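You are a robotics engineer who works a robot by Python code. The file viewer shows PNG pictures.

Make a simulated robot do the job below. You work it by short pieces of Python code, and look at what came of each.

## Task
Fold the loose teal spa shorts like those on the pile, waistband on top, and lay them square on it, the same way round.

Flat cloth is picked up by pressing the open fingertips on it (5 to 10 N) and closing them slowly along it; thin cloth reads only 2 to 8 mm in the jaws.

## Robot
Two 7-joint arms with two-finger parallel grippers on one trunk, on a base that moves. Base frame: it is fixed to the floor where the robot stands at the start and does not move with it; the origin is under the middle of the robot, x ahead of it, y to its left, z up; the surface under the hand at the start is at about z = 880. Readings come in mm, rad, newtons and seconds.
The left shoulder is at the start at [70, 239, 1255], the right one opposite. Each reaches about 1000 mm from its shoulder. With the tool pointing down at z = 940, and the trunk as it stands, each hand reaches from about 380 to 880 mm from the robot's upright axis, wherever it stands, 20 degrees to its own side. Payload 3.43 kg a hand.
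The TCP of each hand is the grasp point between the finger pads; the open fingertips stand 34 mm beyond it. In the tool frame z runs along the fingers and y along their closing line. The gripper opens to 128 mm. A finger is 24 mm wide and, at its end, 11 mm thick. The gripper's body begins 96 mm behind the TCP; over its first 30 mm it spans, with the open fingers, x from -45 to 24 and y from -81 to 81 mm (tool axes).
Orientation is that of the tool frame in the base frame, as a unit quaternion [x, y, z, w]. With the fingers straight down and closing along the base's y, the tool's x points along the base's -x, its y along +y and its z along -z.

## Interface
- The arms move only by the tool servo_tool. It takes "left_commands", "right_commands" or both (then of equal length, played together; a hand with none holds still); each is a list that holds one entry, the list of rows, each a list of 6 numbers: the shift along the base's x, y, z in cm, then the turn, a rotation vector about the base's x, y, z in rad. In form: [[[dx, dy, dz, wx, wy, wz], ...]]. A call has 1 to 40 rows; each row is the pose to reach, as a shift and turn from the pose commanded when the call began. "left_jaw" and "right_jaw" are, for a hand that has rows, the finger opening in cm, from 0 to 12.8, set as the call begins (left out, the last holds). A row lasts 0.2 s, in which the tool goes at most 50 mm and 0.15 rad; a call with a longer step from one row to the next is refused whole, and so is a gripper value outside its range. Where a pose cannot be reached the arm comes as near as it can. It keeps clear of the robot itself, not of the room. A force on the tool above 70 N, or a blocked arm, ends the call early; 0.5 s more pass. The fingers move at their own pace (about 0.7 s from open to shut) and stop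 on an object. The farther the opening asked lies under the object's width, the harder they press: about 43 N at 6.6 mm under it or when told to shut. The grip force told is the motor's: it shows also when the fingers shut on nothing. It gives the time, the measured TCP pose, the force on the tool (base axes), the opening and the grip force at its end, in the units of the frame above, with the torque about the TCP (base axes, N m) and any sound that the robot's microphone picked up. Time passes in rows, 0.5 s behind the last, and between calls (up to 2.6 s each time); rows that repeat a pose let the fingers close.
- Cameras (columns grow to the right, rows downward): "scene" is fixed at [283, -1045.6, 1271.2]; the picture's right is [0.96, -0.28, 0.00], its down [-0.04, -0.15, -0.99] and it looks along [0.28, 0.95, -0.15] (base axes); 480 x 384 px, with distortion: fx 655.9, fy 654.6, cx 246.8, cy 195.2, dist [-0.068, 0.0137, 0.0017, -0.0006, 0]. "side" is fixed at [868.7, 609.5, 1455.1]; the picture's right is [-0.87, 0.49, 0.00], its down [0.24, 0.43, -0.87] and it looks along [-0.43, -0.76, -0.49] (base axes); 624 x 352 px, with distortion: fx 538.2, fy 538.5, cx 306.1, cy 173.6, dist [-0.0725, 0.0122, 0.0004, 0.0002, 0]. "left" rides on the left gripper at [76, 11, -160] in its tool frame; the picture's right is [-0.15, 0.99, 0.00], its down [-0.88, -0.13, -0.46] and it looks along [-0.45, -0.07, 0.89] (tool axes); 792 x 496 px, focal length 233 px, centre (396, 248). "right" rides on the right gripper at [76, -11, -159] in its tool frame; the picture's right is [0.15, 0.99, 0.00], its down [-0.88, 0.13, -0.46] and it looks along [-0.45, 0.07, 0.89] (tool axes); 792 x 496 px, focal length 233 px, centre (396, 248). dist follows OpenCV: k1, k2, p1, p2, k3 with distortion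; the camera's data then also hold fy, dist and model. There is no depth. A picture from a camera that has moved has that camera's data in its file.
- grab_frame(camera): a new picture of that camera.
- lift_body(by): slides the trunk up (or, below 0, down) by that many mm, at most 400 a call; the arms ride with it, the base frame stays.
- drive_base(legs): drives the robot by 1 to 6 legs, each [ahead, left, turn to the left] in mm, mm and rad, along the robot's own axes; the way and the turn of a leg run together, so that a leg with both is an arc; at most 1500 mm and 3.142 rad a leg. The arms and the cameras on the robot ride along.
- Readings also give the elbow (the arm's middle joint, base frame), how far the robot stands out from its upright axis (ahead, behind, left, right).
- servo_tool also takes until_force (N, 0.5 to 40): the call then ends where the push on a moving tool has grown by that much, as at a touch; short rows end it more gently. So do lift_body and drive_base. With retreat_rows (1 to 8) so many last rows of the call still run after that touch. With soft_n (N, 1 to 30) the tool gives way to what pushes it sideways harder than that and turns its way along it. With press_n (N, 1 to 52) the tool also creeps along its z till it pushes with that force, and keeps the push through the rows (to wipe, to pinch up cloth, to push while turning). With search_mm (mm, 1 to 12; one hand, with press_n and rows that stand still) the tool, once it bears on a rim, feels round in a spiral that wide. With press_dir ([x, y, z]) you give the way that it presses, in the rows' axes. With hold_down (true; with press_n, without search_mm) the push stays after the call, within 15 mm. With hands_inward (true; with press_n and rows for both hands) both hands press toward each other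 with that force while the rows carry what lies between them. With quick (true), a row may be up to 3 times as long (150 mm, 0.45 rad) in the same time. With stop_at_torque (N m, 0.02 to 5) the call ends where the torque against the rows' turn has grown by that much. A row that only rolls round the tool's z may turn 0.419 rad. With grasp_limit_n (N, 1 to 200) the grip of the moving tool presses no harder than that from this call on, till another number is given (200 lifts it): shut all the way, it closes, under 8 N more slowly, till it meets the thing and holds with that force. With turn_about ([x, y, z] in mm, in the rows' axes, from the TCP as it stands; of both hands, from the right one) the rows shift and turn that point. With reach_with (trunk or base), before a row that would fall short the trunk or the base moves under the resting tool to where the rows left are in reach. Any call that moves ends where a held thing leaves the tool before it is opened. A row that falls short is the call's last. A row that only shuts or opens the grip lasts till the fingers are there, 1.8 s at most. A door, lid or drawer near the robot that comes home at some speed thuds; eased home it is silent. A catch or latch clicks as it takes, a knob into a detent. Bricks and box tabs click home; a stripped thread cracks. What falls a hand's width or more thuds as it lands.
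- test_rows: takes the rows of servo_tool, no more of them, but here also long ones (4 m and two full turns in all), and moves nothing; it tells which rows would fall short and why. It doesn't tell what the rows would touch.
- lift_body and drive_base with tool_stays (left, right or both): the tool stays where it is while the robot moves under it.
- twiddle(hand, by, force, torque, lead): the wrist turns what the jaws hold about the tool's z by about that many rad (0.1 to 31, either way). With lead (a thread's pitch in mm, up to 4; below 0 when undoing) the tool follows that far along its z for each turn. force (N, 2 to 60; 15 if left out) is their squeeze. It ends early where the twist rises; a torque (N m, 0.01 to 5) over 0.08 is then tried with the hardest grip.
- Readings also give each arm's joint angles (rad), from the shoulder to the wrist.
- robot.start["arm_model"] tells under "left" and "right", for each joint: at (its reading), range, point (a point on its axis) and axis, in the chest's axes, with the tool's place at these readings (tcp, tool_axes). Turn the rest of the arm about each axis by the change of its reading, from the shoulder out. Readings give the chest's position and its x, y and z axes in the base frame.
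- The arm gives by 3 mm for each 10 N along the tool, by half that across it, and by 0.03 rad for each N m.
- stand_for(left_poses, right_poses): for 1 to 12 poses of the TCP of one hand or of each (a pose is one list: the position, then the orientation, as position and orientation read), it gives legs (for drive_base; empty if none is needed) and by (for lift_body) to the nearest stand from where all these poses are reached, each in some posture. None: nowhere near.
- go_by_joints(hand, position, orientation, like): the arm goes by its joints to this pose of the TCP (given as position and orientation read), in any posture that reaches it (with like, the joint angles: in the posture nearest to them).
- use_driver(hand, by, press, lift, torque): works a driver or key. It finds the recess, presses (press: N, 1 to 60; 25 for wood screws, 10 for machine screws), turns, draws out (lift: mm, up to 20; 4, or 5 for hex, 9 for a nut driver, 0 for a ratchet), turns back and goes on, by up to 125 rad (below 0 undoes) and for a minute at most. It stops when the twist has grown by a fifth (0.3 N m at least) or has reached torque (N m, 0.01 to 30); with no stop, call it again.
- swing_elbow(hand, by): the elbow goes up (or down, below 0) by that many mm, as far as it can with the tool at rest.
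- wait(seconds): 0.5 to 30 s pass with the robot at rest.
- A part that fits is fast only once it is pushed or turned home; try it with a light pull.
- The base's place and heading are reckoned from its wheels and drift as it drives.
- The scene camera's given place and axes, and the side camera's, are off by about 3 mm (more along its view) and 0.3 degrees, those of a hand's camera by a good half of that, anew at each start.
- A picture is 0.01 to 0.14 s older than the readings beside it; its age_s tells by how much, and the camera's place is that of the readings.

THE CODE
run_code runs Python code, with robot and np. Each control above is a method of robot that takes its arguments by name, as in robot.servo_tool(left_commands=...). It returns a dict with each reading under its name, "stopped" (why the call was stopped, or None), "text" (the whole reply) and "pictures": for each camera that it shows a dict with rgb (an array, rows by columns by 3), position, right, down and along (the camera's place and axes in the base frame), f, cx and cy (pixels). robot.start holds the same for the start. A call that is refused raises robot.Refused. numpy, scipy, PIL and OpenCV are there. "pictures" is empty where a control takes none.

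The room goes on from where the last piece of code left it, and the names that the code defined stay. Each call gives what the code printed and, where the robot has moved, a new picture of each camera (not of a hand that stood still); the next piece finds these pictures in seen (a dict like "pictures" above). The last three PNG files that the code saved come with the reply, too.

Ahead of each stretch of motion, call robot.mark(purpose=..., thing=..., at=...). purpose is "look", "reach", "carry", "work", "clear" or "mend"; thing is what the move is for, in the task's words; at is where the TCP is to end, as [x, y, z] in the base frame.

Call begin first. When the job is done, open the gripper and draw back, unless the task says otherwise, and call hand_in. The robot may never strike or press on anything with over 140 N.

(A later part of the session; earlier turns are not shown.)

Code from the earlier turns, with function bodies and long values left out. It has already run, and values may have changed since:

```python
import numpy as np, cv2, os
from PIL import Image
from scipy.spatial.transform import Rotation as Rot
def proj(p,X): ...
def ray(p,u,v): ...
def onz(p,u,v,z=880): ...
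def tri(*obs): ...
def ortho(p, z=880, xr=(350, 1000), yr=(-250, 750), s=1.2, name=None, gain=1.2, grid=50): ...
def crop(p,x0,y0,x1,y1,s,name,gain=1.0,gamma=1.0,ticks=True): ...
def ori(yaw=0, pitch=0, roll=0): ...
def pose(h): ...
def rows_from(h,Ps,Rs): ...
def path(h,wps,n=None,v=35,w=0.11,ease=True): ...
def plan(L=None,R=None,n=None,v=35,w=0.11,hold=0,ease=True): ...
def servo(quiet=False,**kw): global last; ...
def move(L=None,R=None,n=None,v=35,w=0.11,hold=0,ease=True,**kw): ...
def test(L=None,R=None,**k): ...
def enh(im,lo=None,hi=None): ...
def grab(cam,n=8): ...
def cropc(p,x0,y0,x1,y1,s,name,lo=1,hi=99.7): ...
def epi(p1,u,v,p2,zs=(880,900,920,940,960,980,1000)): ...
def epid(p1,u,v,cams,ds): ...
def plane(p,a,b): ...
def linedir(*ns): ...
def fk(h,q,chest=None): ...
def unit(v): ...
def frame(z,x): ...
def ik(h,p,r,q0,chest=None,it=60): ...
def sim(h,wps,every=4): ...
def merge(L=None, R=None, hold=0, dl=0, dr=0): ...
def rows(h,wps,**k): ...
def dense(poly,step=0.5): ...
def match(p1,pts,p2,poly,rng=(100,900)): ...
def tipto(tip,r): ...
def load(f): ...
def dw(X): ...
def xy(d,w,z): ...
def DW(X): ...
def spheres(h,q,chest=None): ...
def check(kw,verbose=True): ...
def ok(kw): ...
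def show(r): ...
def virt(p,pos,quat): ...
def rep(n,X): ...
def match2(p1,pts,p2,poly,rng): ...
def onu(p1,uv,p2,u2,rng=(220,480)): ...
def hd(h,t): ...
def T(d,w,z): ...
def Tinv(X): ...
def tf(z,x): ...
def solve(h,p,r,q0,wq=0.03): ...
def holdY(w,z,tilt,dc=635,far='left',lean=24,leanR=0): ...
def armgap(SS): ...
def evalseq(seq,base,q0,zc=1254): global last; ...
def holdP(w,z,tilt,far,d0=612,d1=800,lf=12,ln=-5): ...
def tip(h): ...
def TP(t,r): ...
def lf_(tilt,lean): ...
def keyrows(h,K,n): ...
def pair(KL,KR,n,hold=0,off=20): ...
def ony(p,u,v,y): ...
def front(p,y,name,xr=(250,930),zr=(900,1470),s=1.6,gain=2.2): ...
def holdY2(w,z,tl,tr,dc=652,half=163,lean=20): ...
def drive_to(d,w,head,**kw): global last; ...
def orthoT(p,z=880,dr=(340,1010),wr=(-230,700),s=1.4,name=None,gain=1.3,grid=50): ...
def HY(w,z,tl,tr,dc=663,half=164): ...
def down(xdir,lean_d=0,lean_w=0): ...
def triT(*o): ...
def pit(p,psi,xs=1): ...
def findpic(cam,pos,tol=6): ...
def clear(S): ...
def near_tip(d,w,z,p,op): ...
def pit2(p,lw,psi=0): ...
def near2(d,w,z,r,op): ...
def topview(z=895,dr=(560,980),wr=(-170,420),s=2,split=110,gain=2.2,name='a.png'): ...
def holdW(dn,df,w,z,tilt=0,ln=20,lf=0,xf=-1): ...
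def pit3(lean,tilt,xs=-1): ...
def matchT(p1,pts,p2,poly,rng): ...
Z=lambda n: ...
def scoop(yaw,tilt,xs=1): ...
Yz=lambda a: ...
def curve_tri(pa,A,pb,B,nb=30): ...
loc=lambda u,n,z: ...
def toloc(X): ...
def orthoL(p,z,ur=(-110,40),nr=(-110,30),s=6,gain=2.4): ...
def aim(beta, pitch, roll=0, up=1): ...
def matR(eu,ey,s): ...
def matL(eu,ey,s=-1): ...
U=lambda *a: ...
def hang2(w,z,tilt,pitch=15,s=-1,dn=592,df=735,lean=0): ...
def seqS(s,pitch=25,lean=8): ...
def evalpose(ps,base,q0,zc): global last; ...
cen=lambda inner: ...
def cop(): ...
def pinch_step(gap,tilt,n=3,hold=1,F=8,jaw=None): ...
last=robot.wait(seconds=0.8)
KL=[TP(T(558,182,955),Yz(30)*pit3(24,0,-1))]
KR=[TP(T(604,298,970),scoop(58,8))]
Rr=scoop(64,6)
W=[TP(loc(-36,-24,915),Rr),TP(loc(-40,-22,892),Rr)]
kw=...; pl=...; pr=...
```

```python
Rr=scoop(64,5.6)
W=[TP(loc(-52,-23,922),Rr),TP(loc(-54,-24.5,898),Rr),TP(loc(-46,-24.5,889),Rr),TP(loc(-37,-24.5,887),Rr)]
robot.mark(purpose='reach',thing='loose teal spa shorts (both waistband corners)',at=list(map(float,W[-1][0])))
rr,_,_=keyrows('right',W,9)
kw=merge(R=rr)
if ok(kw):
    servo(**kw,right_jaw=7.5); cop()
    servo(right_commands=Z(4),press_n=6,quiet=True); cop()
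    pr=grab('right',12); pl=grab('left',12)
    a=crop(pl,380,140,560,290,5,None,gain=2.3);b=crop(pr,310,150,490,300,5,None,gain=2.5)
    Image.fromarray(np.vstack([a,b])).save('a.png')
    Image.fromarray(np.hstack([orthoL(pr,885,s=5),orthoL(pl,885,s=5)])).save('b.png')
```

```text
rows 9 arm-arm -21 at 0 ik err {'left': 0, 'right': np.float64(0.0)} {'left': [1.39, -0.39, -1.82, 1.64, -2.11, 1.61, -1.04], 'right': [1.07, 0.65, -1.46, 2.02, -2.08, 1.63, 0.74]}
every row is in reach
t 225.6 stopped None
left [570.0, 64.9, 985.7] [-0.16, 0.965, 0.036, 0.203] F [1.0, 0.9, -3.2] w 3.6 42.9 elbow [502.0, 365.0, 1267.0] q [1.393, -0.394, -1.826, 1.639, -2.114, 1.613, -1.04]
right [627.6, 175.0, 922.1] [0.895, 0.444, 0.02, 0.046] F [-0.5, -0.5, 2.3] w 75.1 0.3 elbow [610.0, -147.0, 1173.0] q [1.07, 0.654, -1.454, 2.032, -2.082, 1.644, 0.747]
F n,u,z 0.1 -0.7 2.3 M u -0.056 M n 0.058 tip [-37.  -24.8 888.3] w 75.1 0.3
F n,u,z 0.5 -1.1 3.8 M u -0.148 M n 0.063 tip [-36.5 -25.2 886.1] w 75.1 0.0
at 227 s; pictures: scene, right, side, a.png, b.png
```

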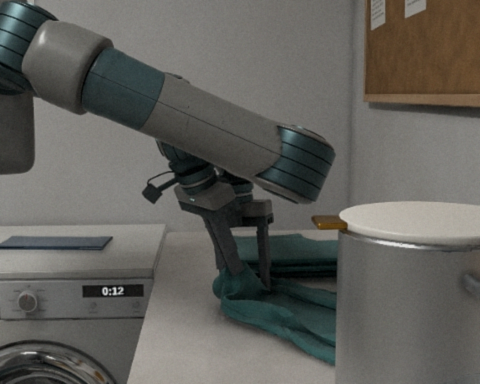

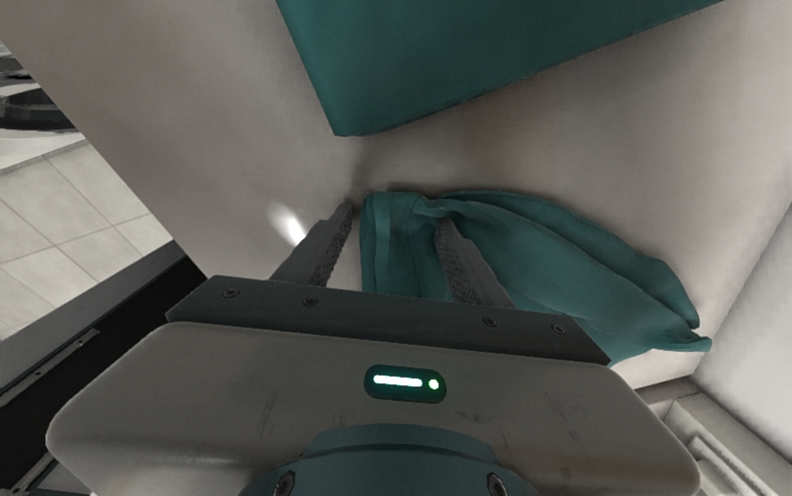

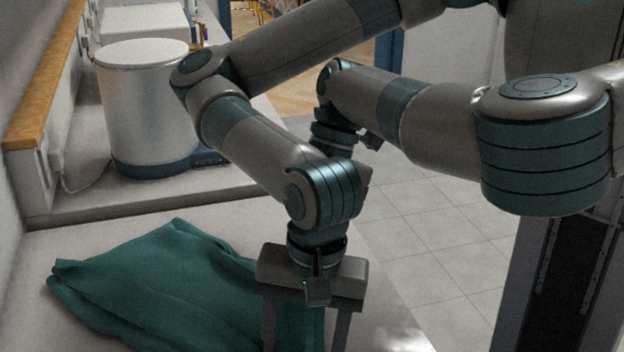

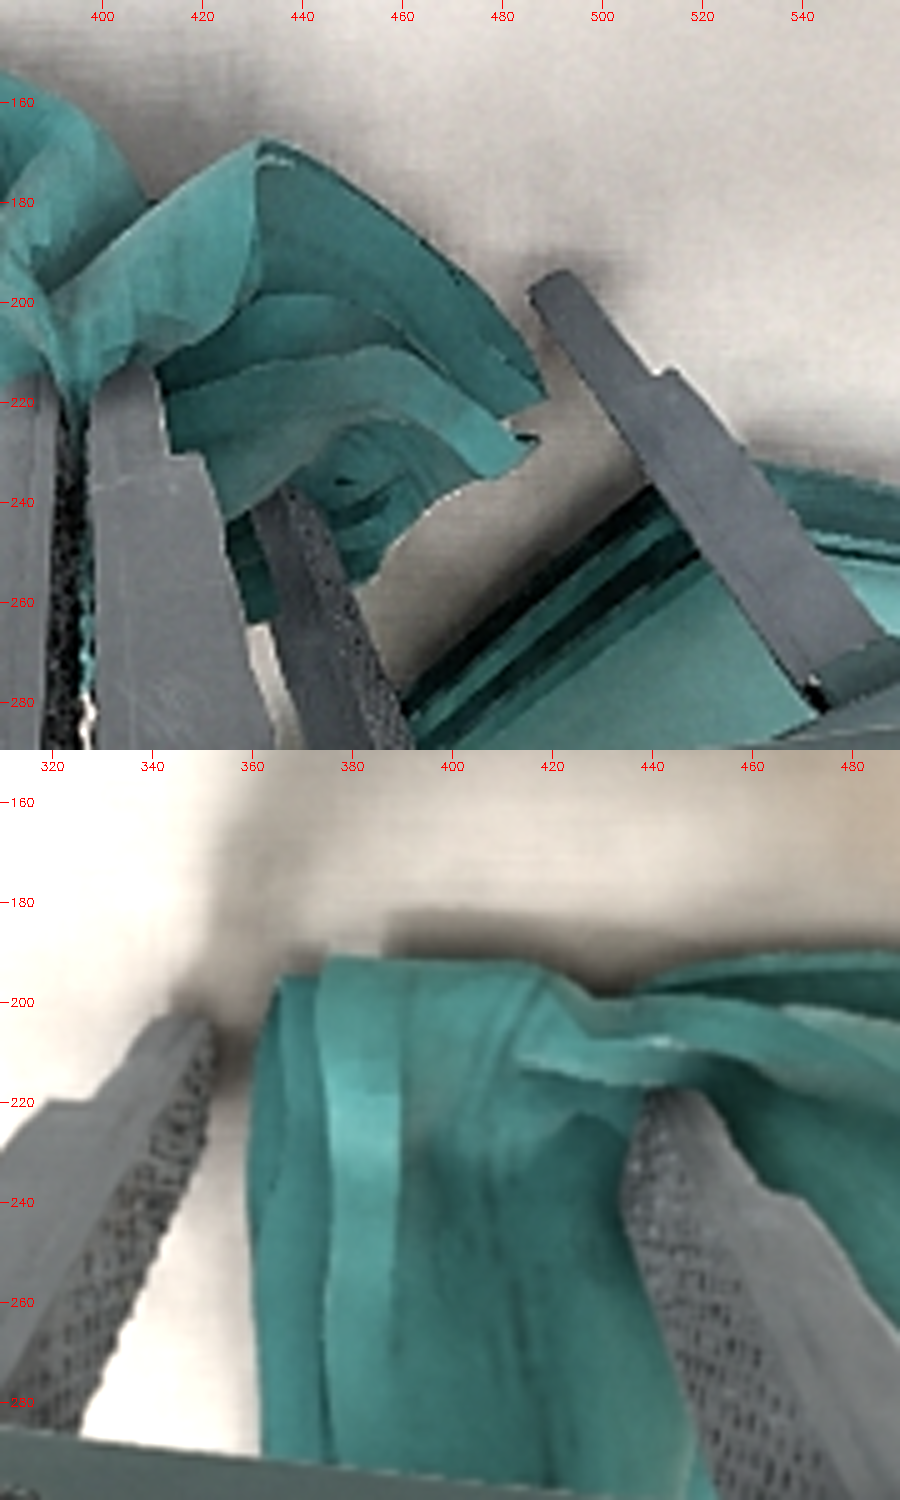

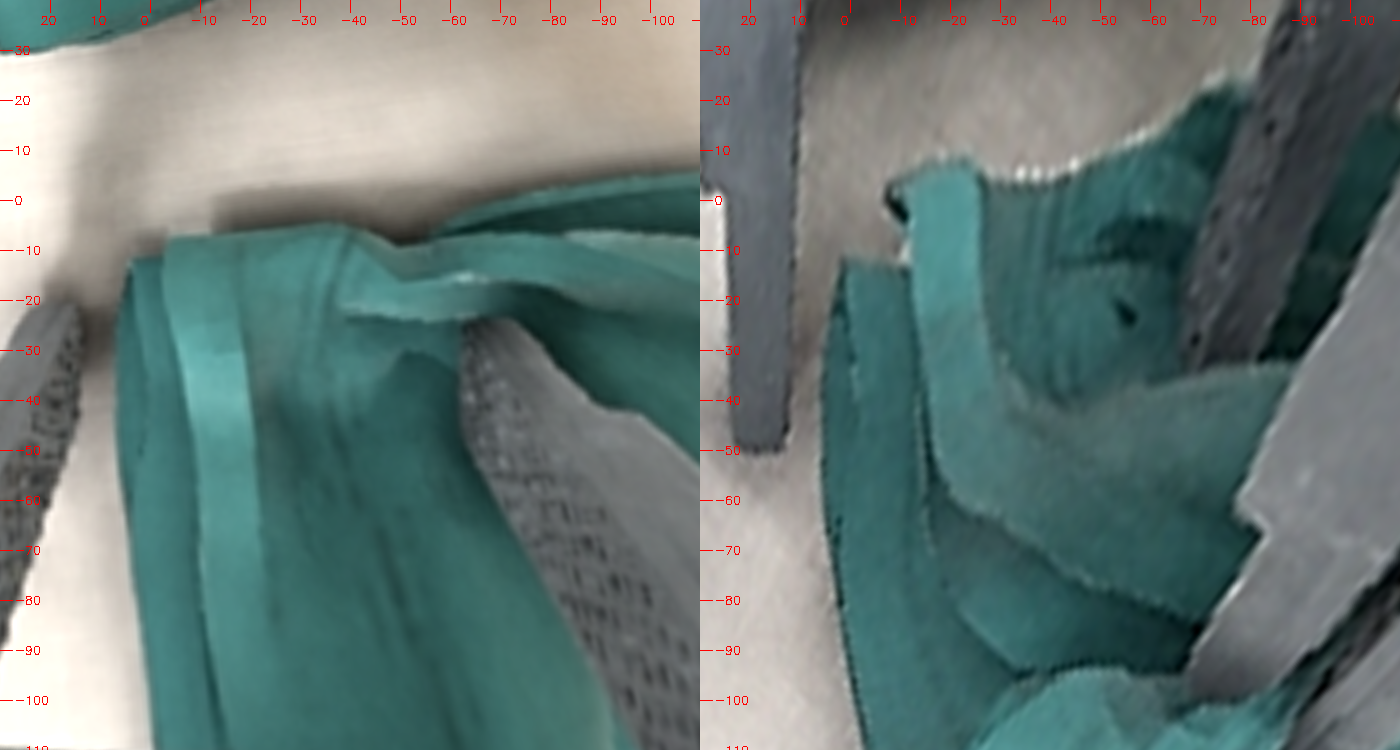

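```python
cur=toloc(tip('right'))
kw=plan(R=[TP(loc(cur[0],cur[1],cur[2]-0.5),scoop(64,6.3))],n=2,hold=3)
servo(**kw,press_n=9,quiet=True); print(last['stopped']); cop()
def tipz():
    p,r=pose('right'); g=last['right_gripper_width']/2
    pts=[p+r.apply([x,y,34]) for y in(-g-11,-g,g,g+11) for x in(-12,12)]
    for q in pts: print(toloc(q),end=' ')
    print()
tipz()
```

```text
None
F n,u,z -1.2 -0.8 9.1 M u 0.032 M n 0.024 tip [-36.9 -25.5 885.3] w 75.0 0.0
[-48.8  22.7 880.2] [-24.8  22.7 880.1] [-48.9  11.8 881.3] [-24.8  11.7 881.3] [-49.  -62.8 889.3] [-25.  -62.9 889.3] [-49.  -73.8 890.5] [-25.  -73.8 890.4]
at 228 s; pictures: scene, side
```

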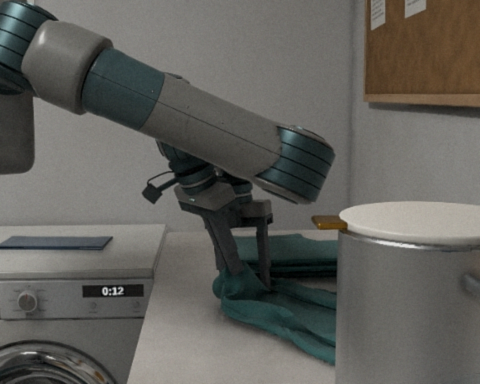

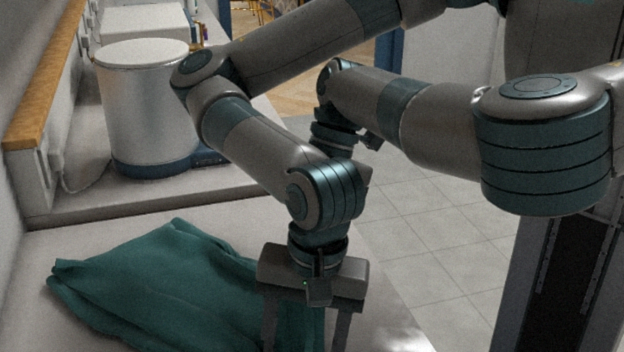

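```python
def push_step(gap,tilts,F=9,inner=None,jaw=None,n=4):
    cur=toloc(tip('right')); g0=last['right_gripper_width']
    if inner is None: inner=cur[1]-g0/2
    W=[]
    for t in tilts:
        a=np.radians(t); W.append(TP(loc(cur[0],inner+gap/2*np.cos(a),880.1+(gap/2+11)*np.sin(a)),scoop(64,t)))
    rr=[]
    for k,wp in enumerate(W):
        rr+=rows_from('right',np.array([wp[0]]),Rot.concatenate([wp[1]]))*(2 if k else 2)
    servo(right_commands=[rr],right_jaw=gap/10 if jaw is None else jaw,press_n=F,quiet=True); print(last['time_s'],last['stopped']); cop(); tipz()
def look(nm='a.png'):
    global pr,pl
    pr=grab('right',12); pl=grab('left',12)
    a=crop(pl,400,160,540,270,7,None,gain=2.4);b=crop(pr,330,170,470,280,7,None,gain=2.7)
    Image.fromarray(np.vstack([a,b])).save(nm)
push_step(54,[6.1,8.0]); look()
```

```text
228.8 None
F n,u,z 1.1 -1.2 10.1 M u 0.366 M n 0.114 tip [-36.6 -35.  885.2] w 54.1 0.6
[-48.5   2.8 880.1] [-24.5   2.7 880. ] [-48.6  -8.2 881.5] [-24.5  -8.2 881.5] [-48.7 -61.8 888.9] [-24.7 -61.9 888.9] [-48.8 -72.7 890.4] [-24.7 -72.8 890.4]
at 229 s; pictures: scene, right, side, a.png
```

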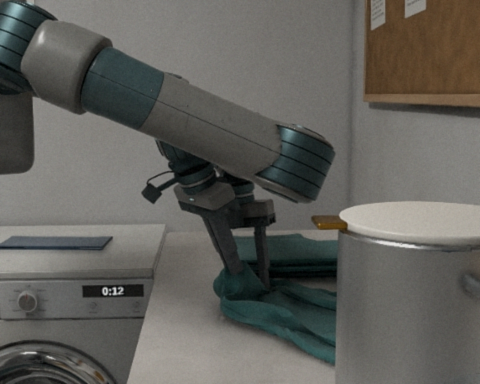

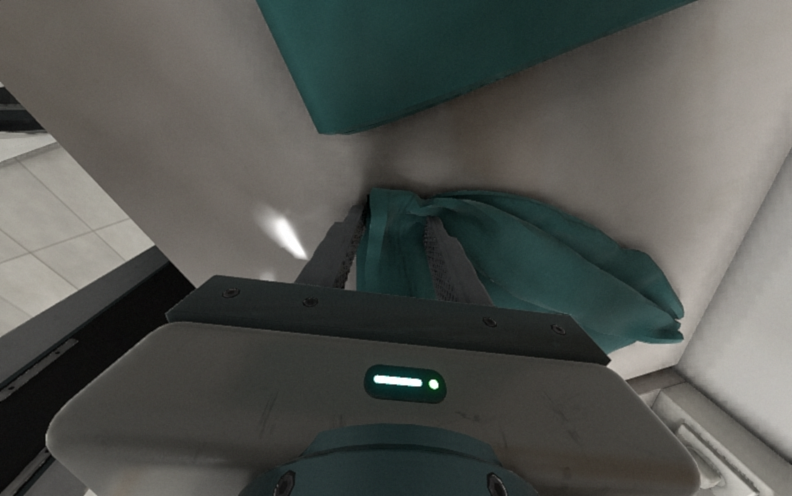

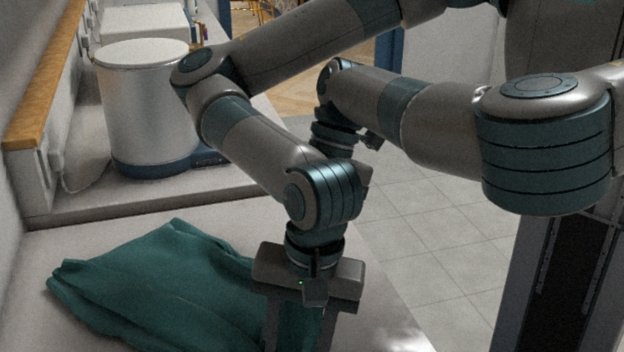

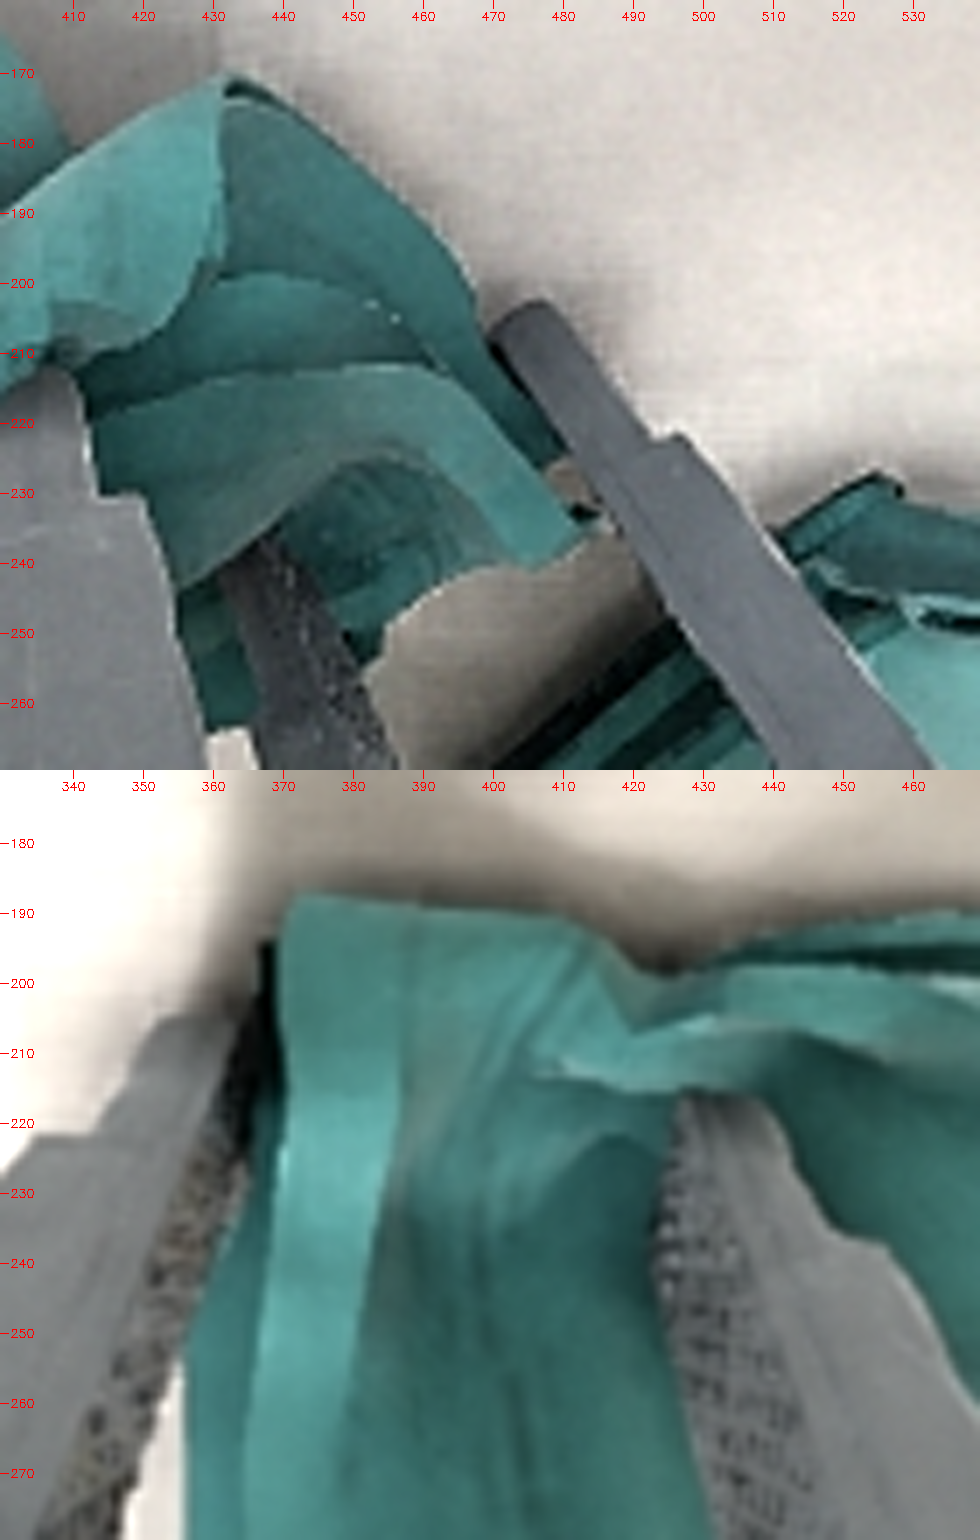

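```python
push_step(36,[8.0,11.0]); look('a.png')
```

```text
230.1 None
F n,u,z -0.0 -1.4 7.8 M u 0.185 M n 0.153 tip [-37.1 -44.9 885.6] w 34.9 0.4
[-49.  -17.  880.1] [-25.  -17.  880.2] [-49.  -27.8 882.2] [-25.  -27.8 882.3] [-49.1 -62.1 889. ] [-25.1 -62.1 889.1] [-49.1 -72.9 891.1] [-25.1 -72.9 891.2]
at 230 s; pictures: scene, right, side, a.png
```

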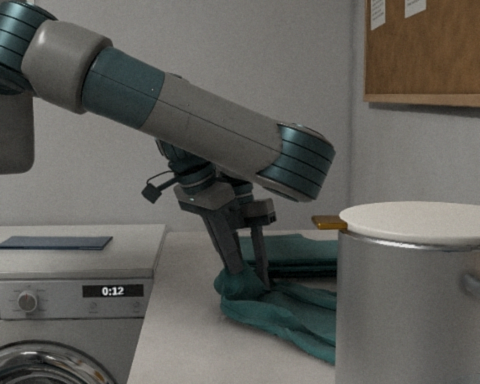

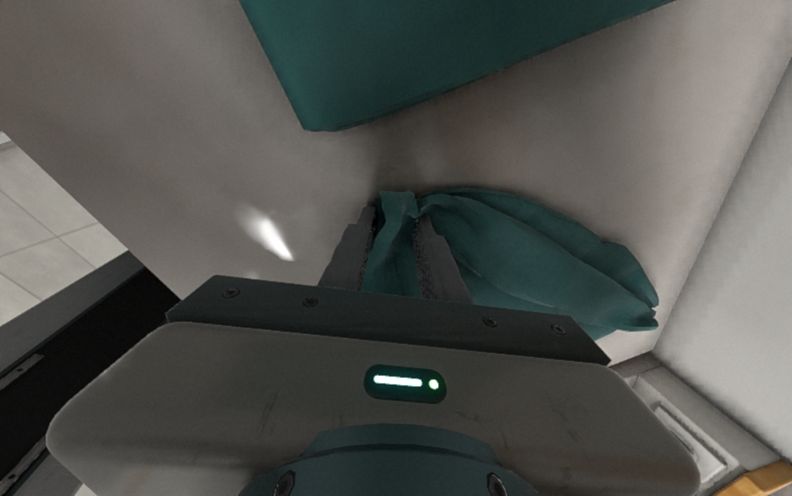

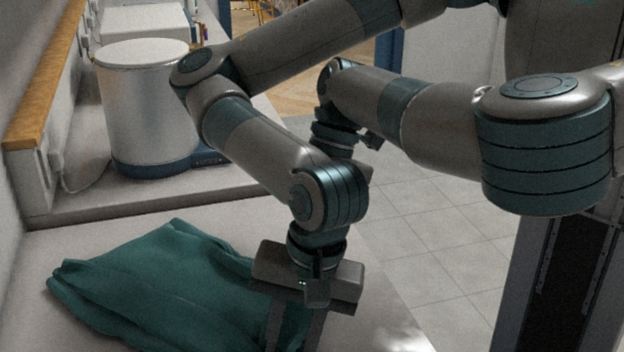

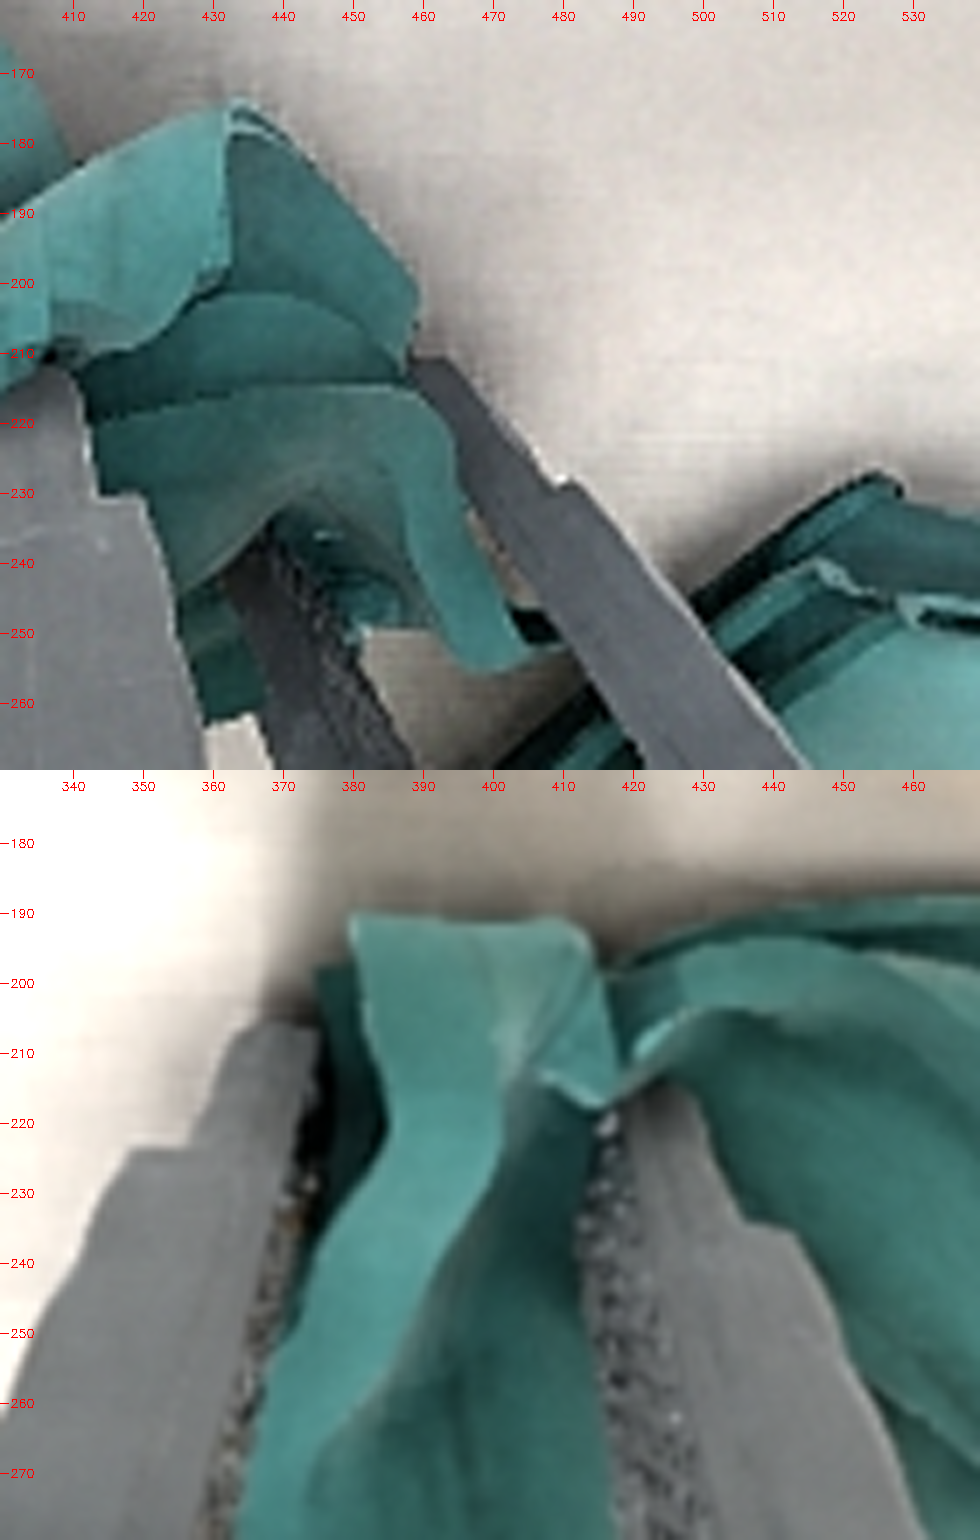

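```python
push_step(20,[11.2,14.0]); look('a.png')
```

```text
231.4 None
F n,u,z -0.8 -1.1 7.5 M u -0.066 M n 0.038 tip [-36.7 -53.4 885.3] w 20.2 0.1
[-48.7 -32.8 880.3] [-24.6 -33.  880.2] [-48.7 -43.5 882.9] [-24.7 -43.7 882.8] [-48.8 -63.1 887.8] [-24.8 -63.3 887.7] [-48.8 -73.8 890.5] [-24.8 -73.9 890.4]
at 231 s; pictures: scene, right, side, a.png
```

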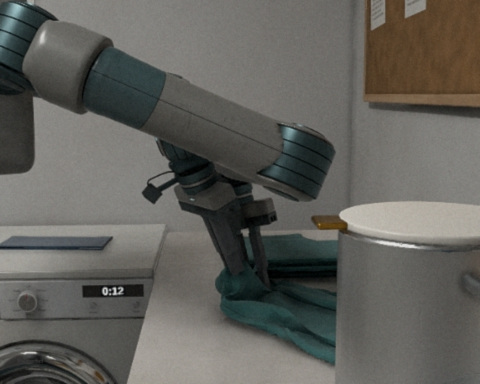

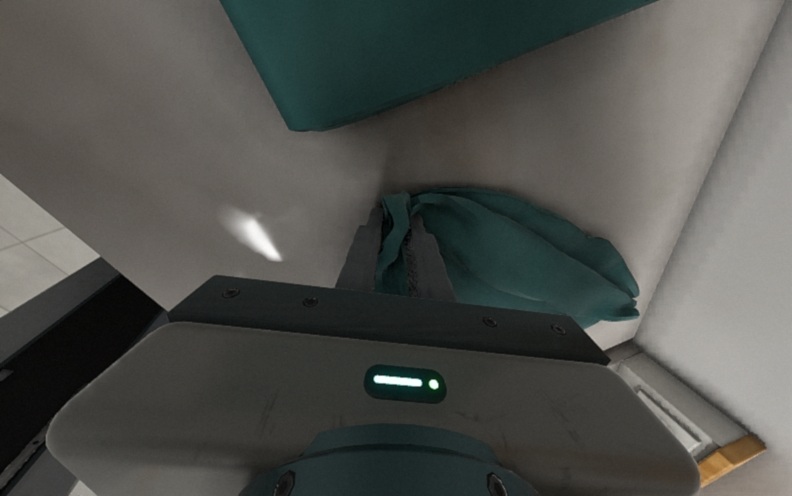

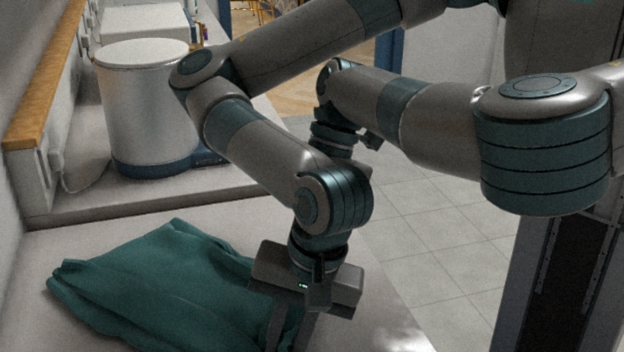

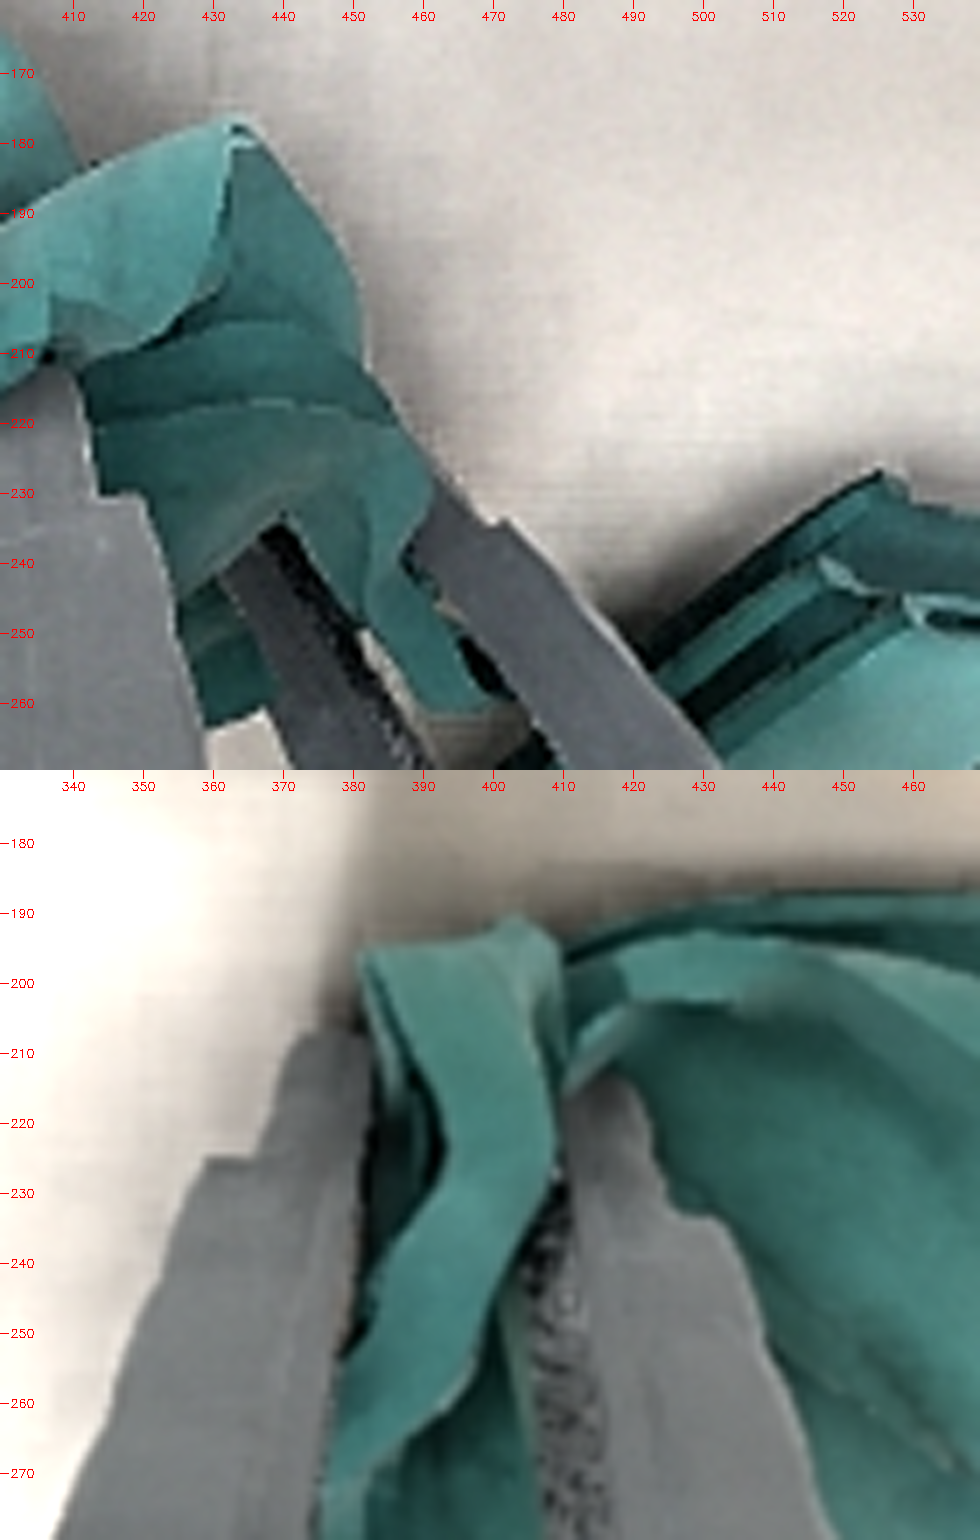

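```python
cur=toloc(tip('right'))
wp=TP(loc(cur[0],cur[1]-3,cur[2]-0.5),scoop(64,14))
rr=rows_from('right',np.array([wp[0]]),Rot.concatenate([wp[1]]))*6
servo(right_commands=[rr],right_jaw=0,press_n=8,grasp_limit_n=200,quiet=True); print(last['time_s'],last['stopped']); cop(); tipz(); look()
```

```text
232.8 None
F n,u,z 0.6 1.1 7.6 M u 0.011 M n 0.184 tip [-36.3 -55.2 887.1] w 10.9 39.8
[-48.3 -39.2 883. ] [-24.3 -39.2 883. ] [-48.3 -49.9 885.7] [-24.3 -49.9 885.7] [-48.3 -60.5 888.4] [-24.3 -60.4 888.4] [-48.3 -71.1 891.1] [-24.3 -71.1 891.1]
at 233 s; pictures: scene, right, side, a.png
```

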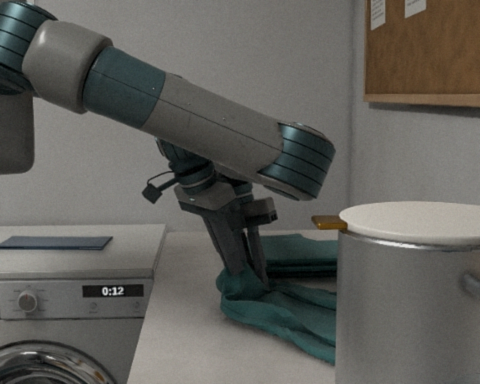

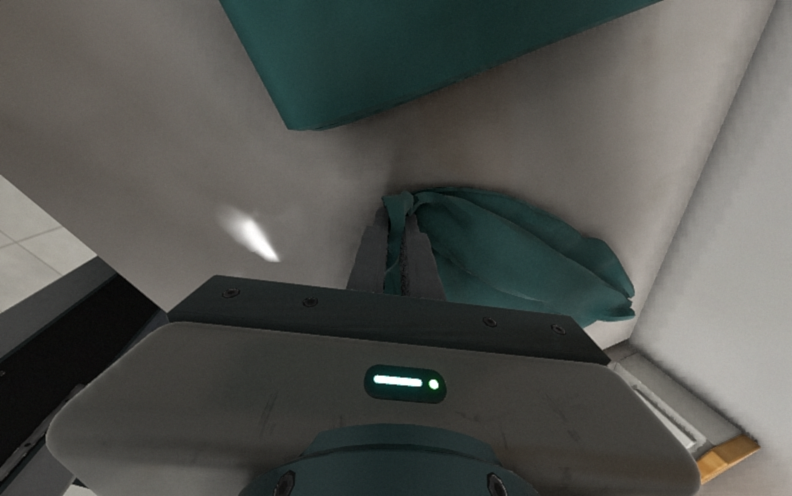

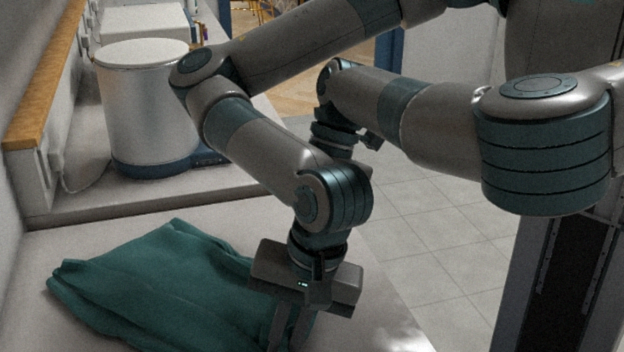

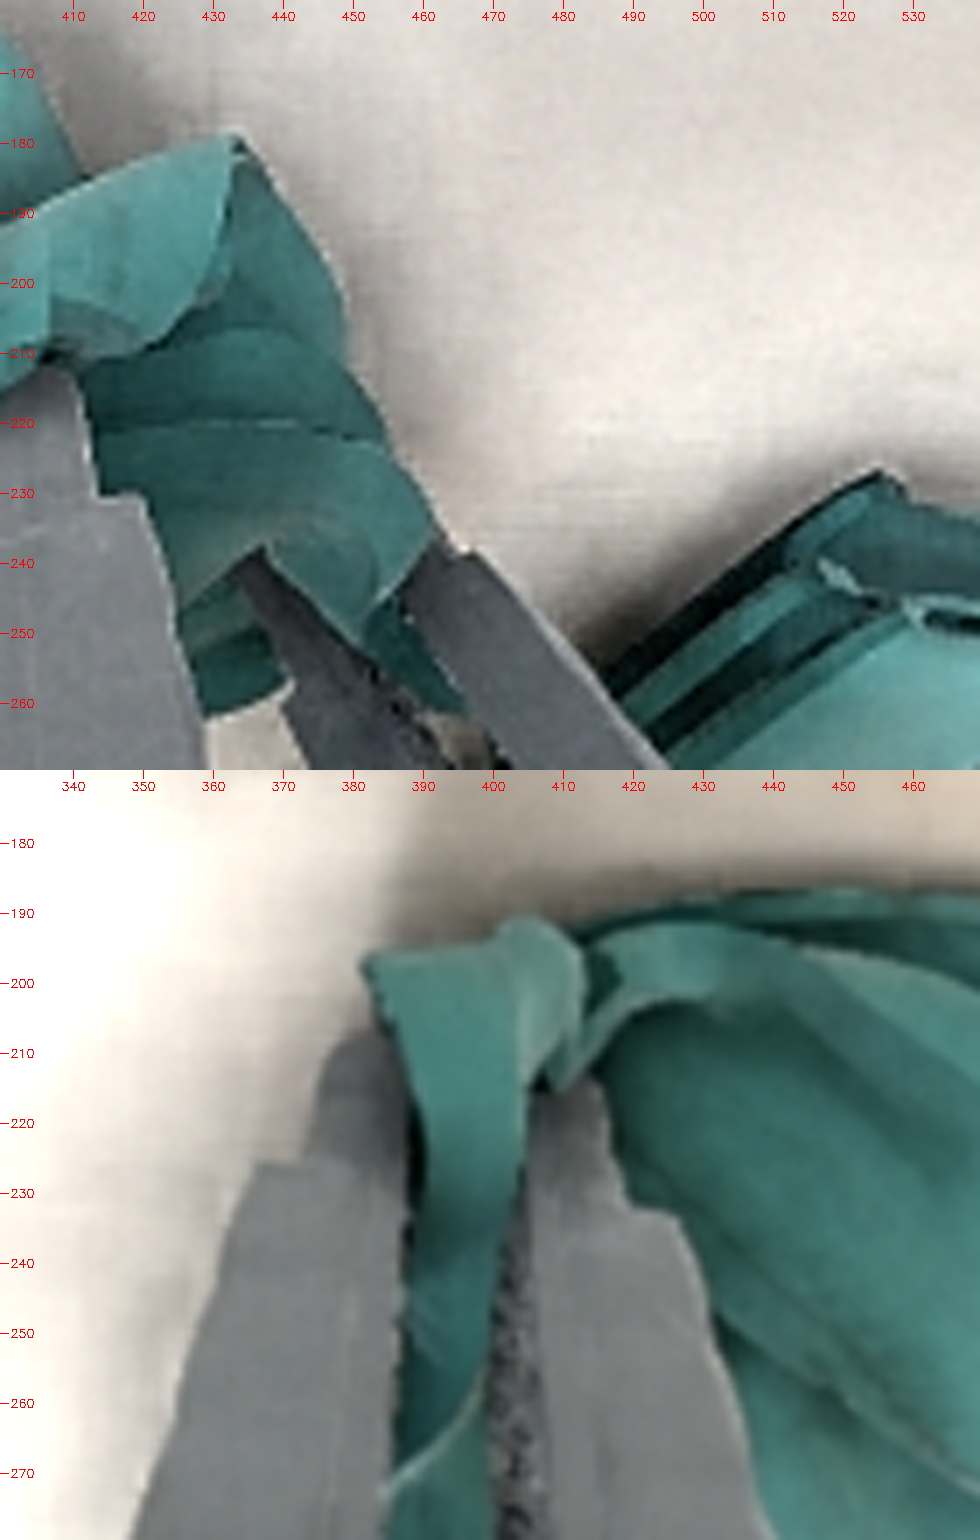

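```python
print(Tinv(tip('left')),Tinv(tip('right')))
KL=[TP(T(556,185,975),Yz(30)*pit3(24,0,-1))]; KR=[TP(T(622,280,975),scoop(56,8))]
robot.mark(purpose='carry',thing='loose teal spa shorts',at=list(map(float,KR[0][0])))
kw=pair(KL,KR,7,off=10)
if ok(kw):
    servo(**kw)
    pr=grab('right',12); pl=grab('left',12); ps=grab('side')
    a=crop(pl,360,140,540,300,5,None,gain=2.3);b=crop(pr,310,150,490,300,5,None,gain=2.5)
    Image.fromarray(np.vstack([a,b])).save('a.png')
```

```text
[558.04382649 182.25360916 954.69227783] [611.76083182 280.28287809 887.05174386]
grip distance [134. 127. 124. 124.]
max step 0.35 0.001 total turn 0.01
max step 1.53 0.031 total turn 0.18
rows 7 arm-arm -2 at 2 ik err {'left': np.float64(0.0), 'right': np.float64(0.0)} {'left': [1.42, -0.38, -1.79, 1.66, -2.09, 1.63, -1.05], 'right': [1.19, 0.69, -1.35, 2.04, -1.94, 1.78, 0.83]}
every row is in reach
t 234.7 stopped None
left [568.5, 67.7, 1006.2] [-0.158, 0.965, 0.034, 0.207] F [-0.2, -0.5, -1.2] w 3.6 42.7 elbow [505.0, 370.0, 1279.0] q [1.424, -0.384, -1.794, 1.676, -2.093, 1.635, -1.031]
right [661.9, 154.8, 1005.4] [0.922, 0.38, 0.026, 0.062] F [0.5, -0.2, -0.9] w 10.4 37.5 elbow [622.0, -159.0, 1215.0] q [1.176, 0.696, -1.347, 2.054, -1.95, 1.777, 0.833]
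at 235 s; pictures: scene, right, left, side, a.png
```

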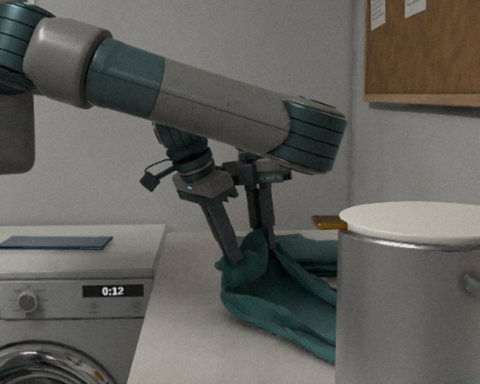

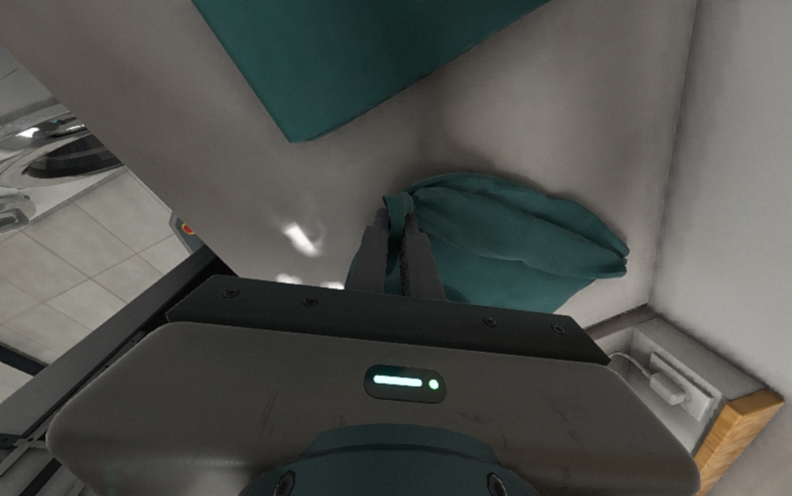

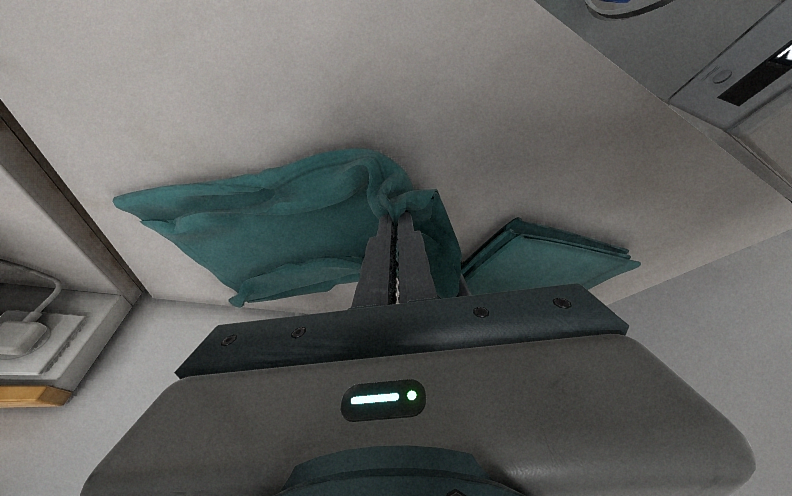

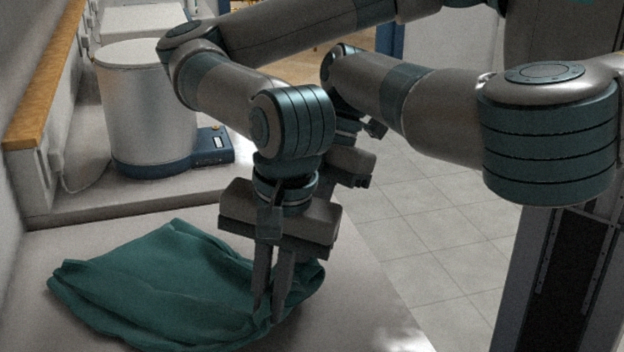

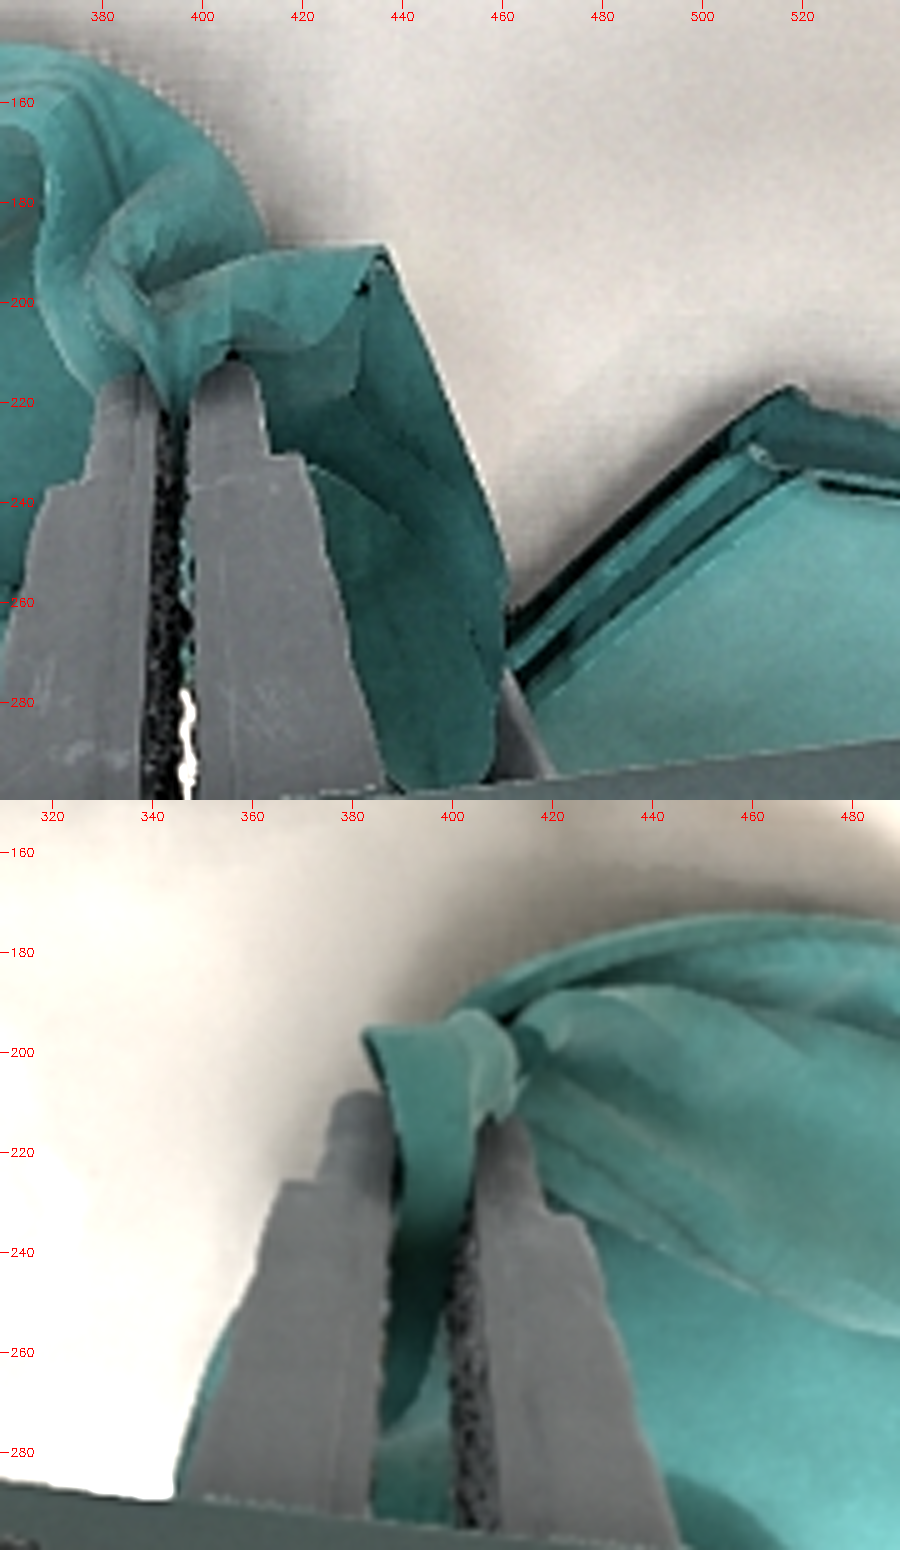

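```python
def HK(d,w,z,yaw,tilt,ln,lf=3,span=118,dz=8,yl=None):
    a=np.radians(yaw); yl=yaw if yl is None else yl
    return TP(T(d,w,z),Yz(yl)*pit3(ln,tilt,-1)),TP(T(d+span*np.cos(a),w+span*np.sin(a),z+dz),Yz(yaw)*pit3(lf,tilt,1))
K=[HK(578,198,1100,36,0,21,1,yl=22),HK(608,225,1250,14,8,17,2,yl=8),HK(622,265,1360,0,15,16,3)]
robot.mark(purpose='carry',thing='loose teal spa shorts',at=list(map(float,K[-1][0][0])))
kw=pair([k[0] for k in K],[k[1] for k in K],20,hold=2,off=10)
if ok(kw):
    servo(**kw)
```

```text
grip distance [124. 125. 126. 126. 126. 125. 125. 124. 124. 124.]
max step 2.97 0.051 total turn 0.58
max step 3.05 0.074 total turn 1.05
rows 22 arm-arm 19 at 0 ik err {'left': np.float64(0.0), 'right': np.float64(0.0)} {'left': [2.0, -0.29, -1.29, 1.28, -1.59, 1.92, -2.13], 'right': [1.71, 0.74, -0.96, 1.56, -1.46, 2.01, 1.42]}
every row is in reach
t 239.6 stopped None
left [652.0, 131.5, 1391.3] [0.113, 0.976, 0.113, 0.15] F [0.7, -0.6, -1.1] w 3.6 42.4 elbow [447.0, 402.0, 1572.0] q [2.164, -0.26, -1.492, 1.295, -1.372, 1.723, -2.133]
right [775.1, 106.8, 1400.1] [0.987, -0.099, 0.036, -0.125] F [0.9, 0.5, -0.9] w 9.9 35.9 elbow [604.0, -206.0, 1463.0] q [1.936, 0.813, -1.328, 1.571, -1.292, 1.805, 1.379]
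at 240 s; pictures: scene, right, left, side
```

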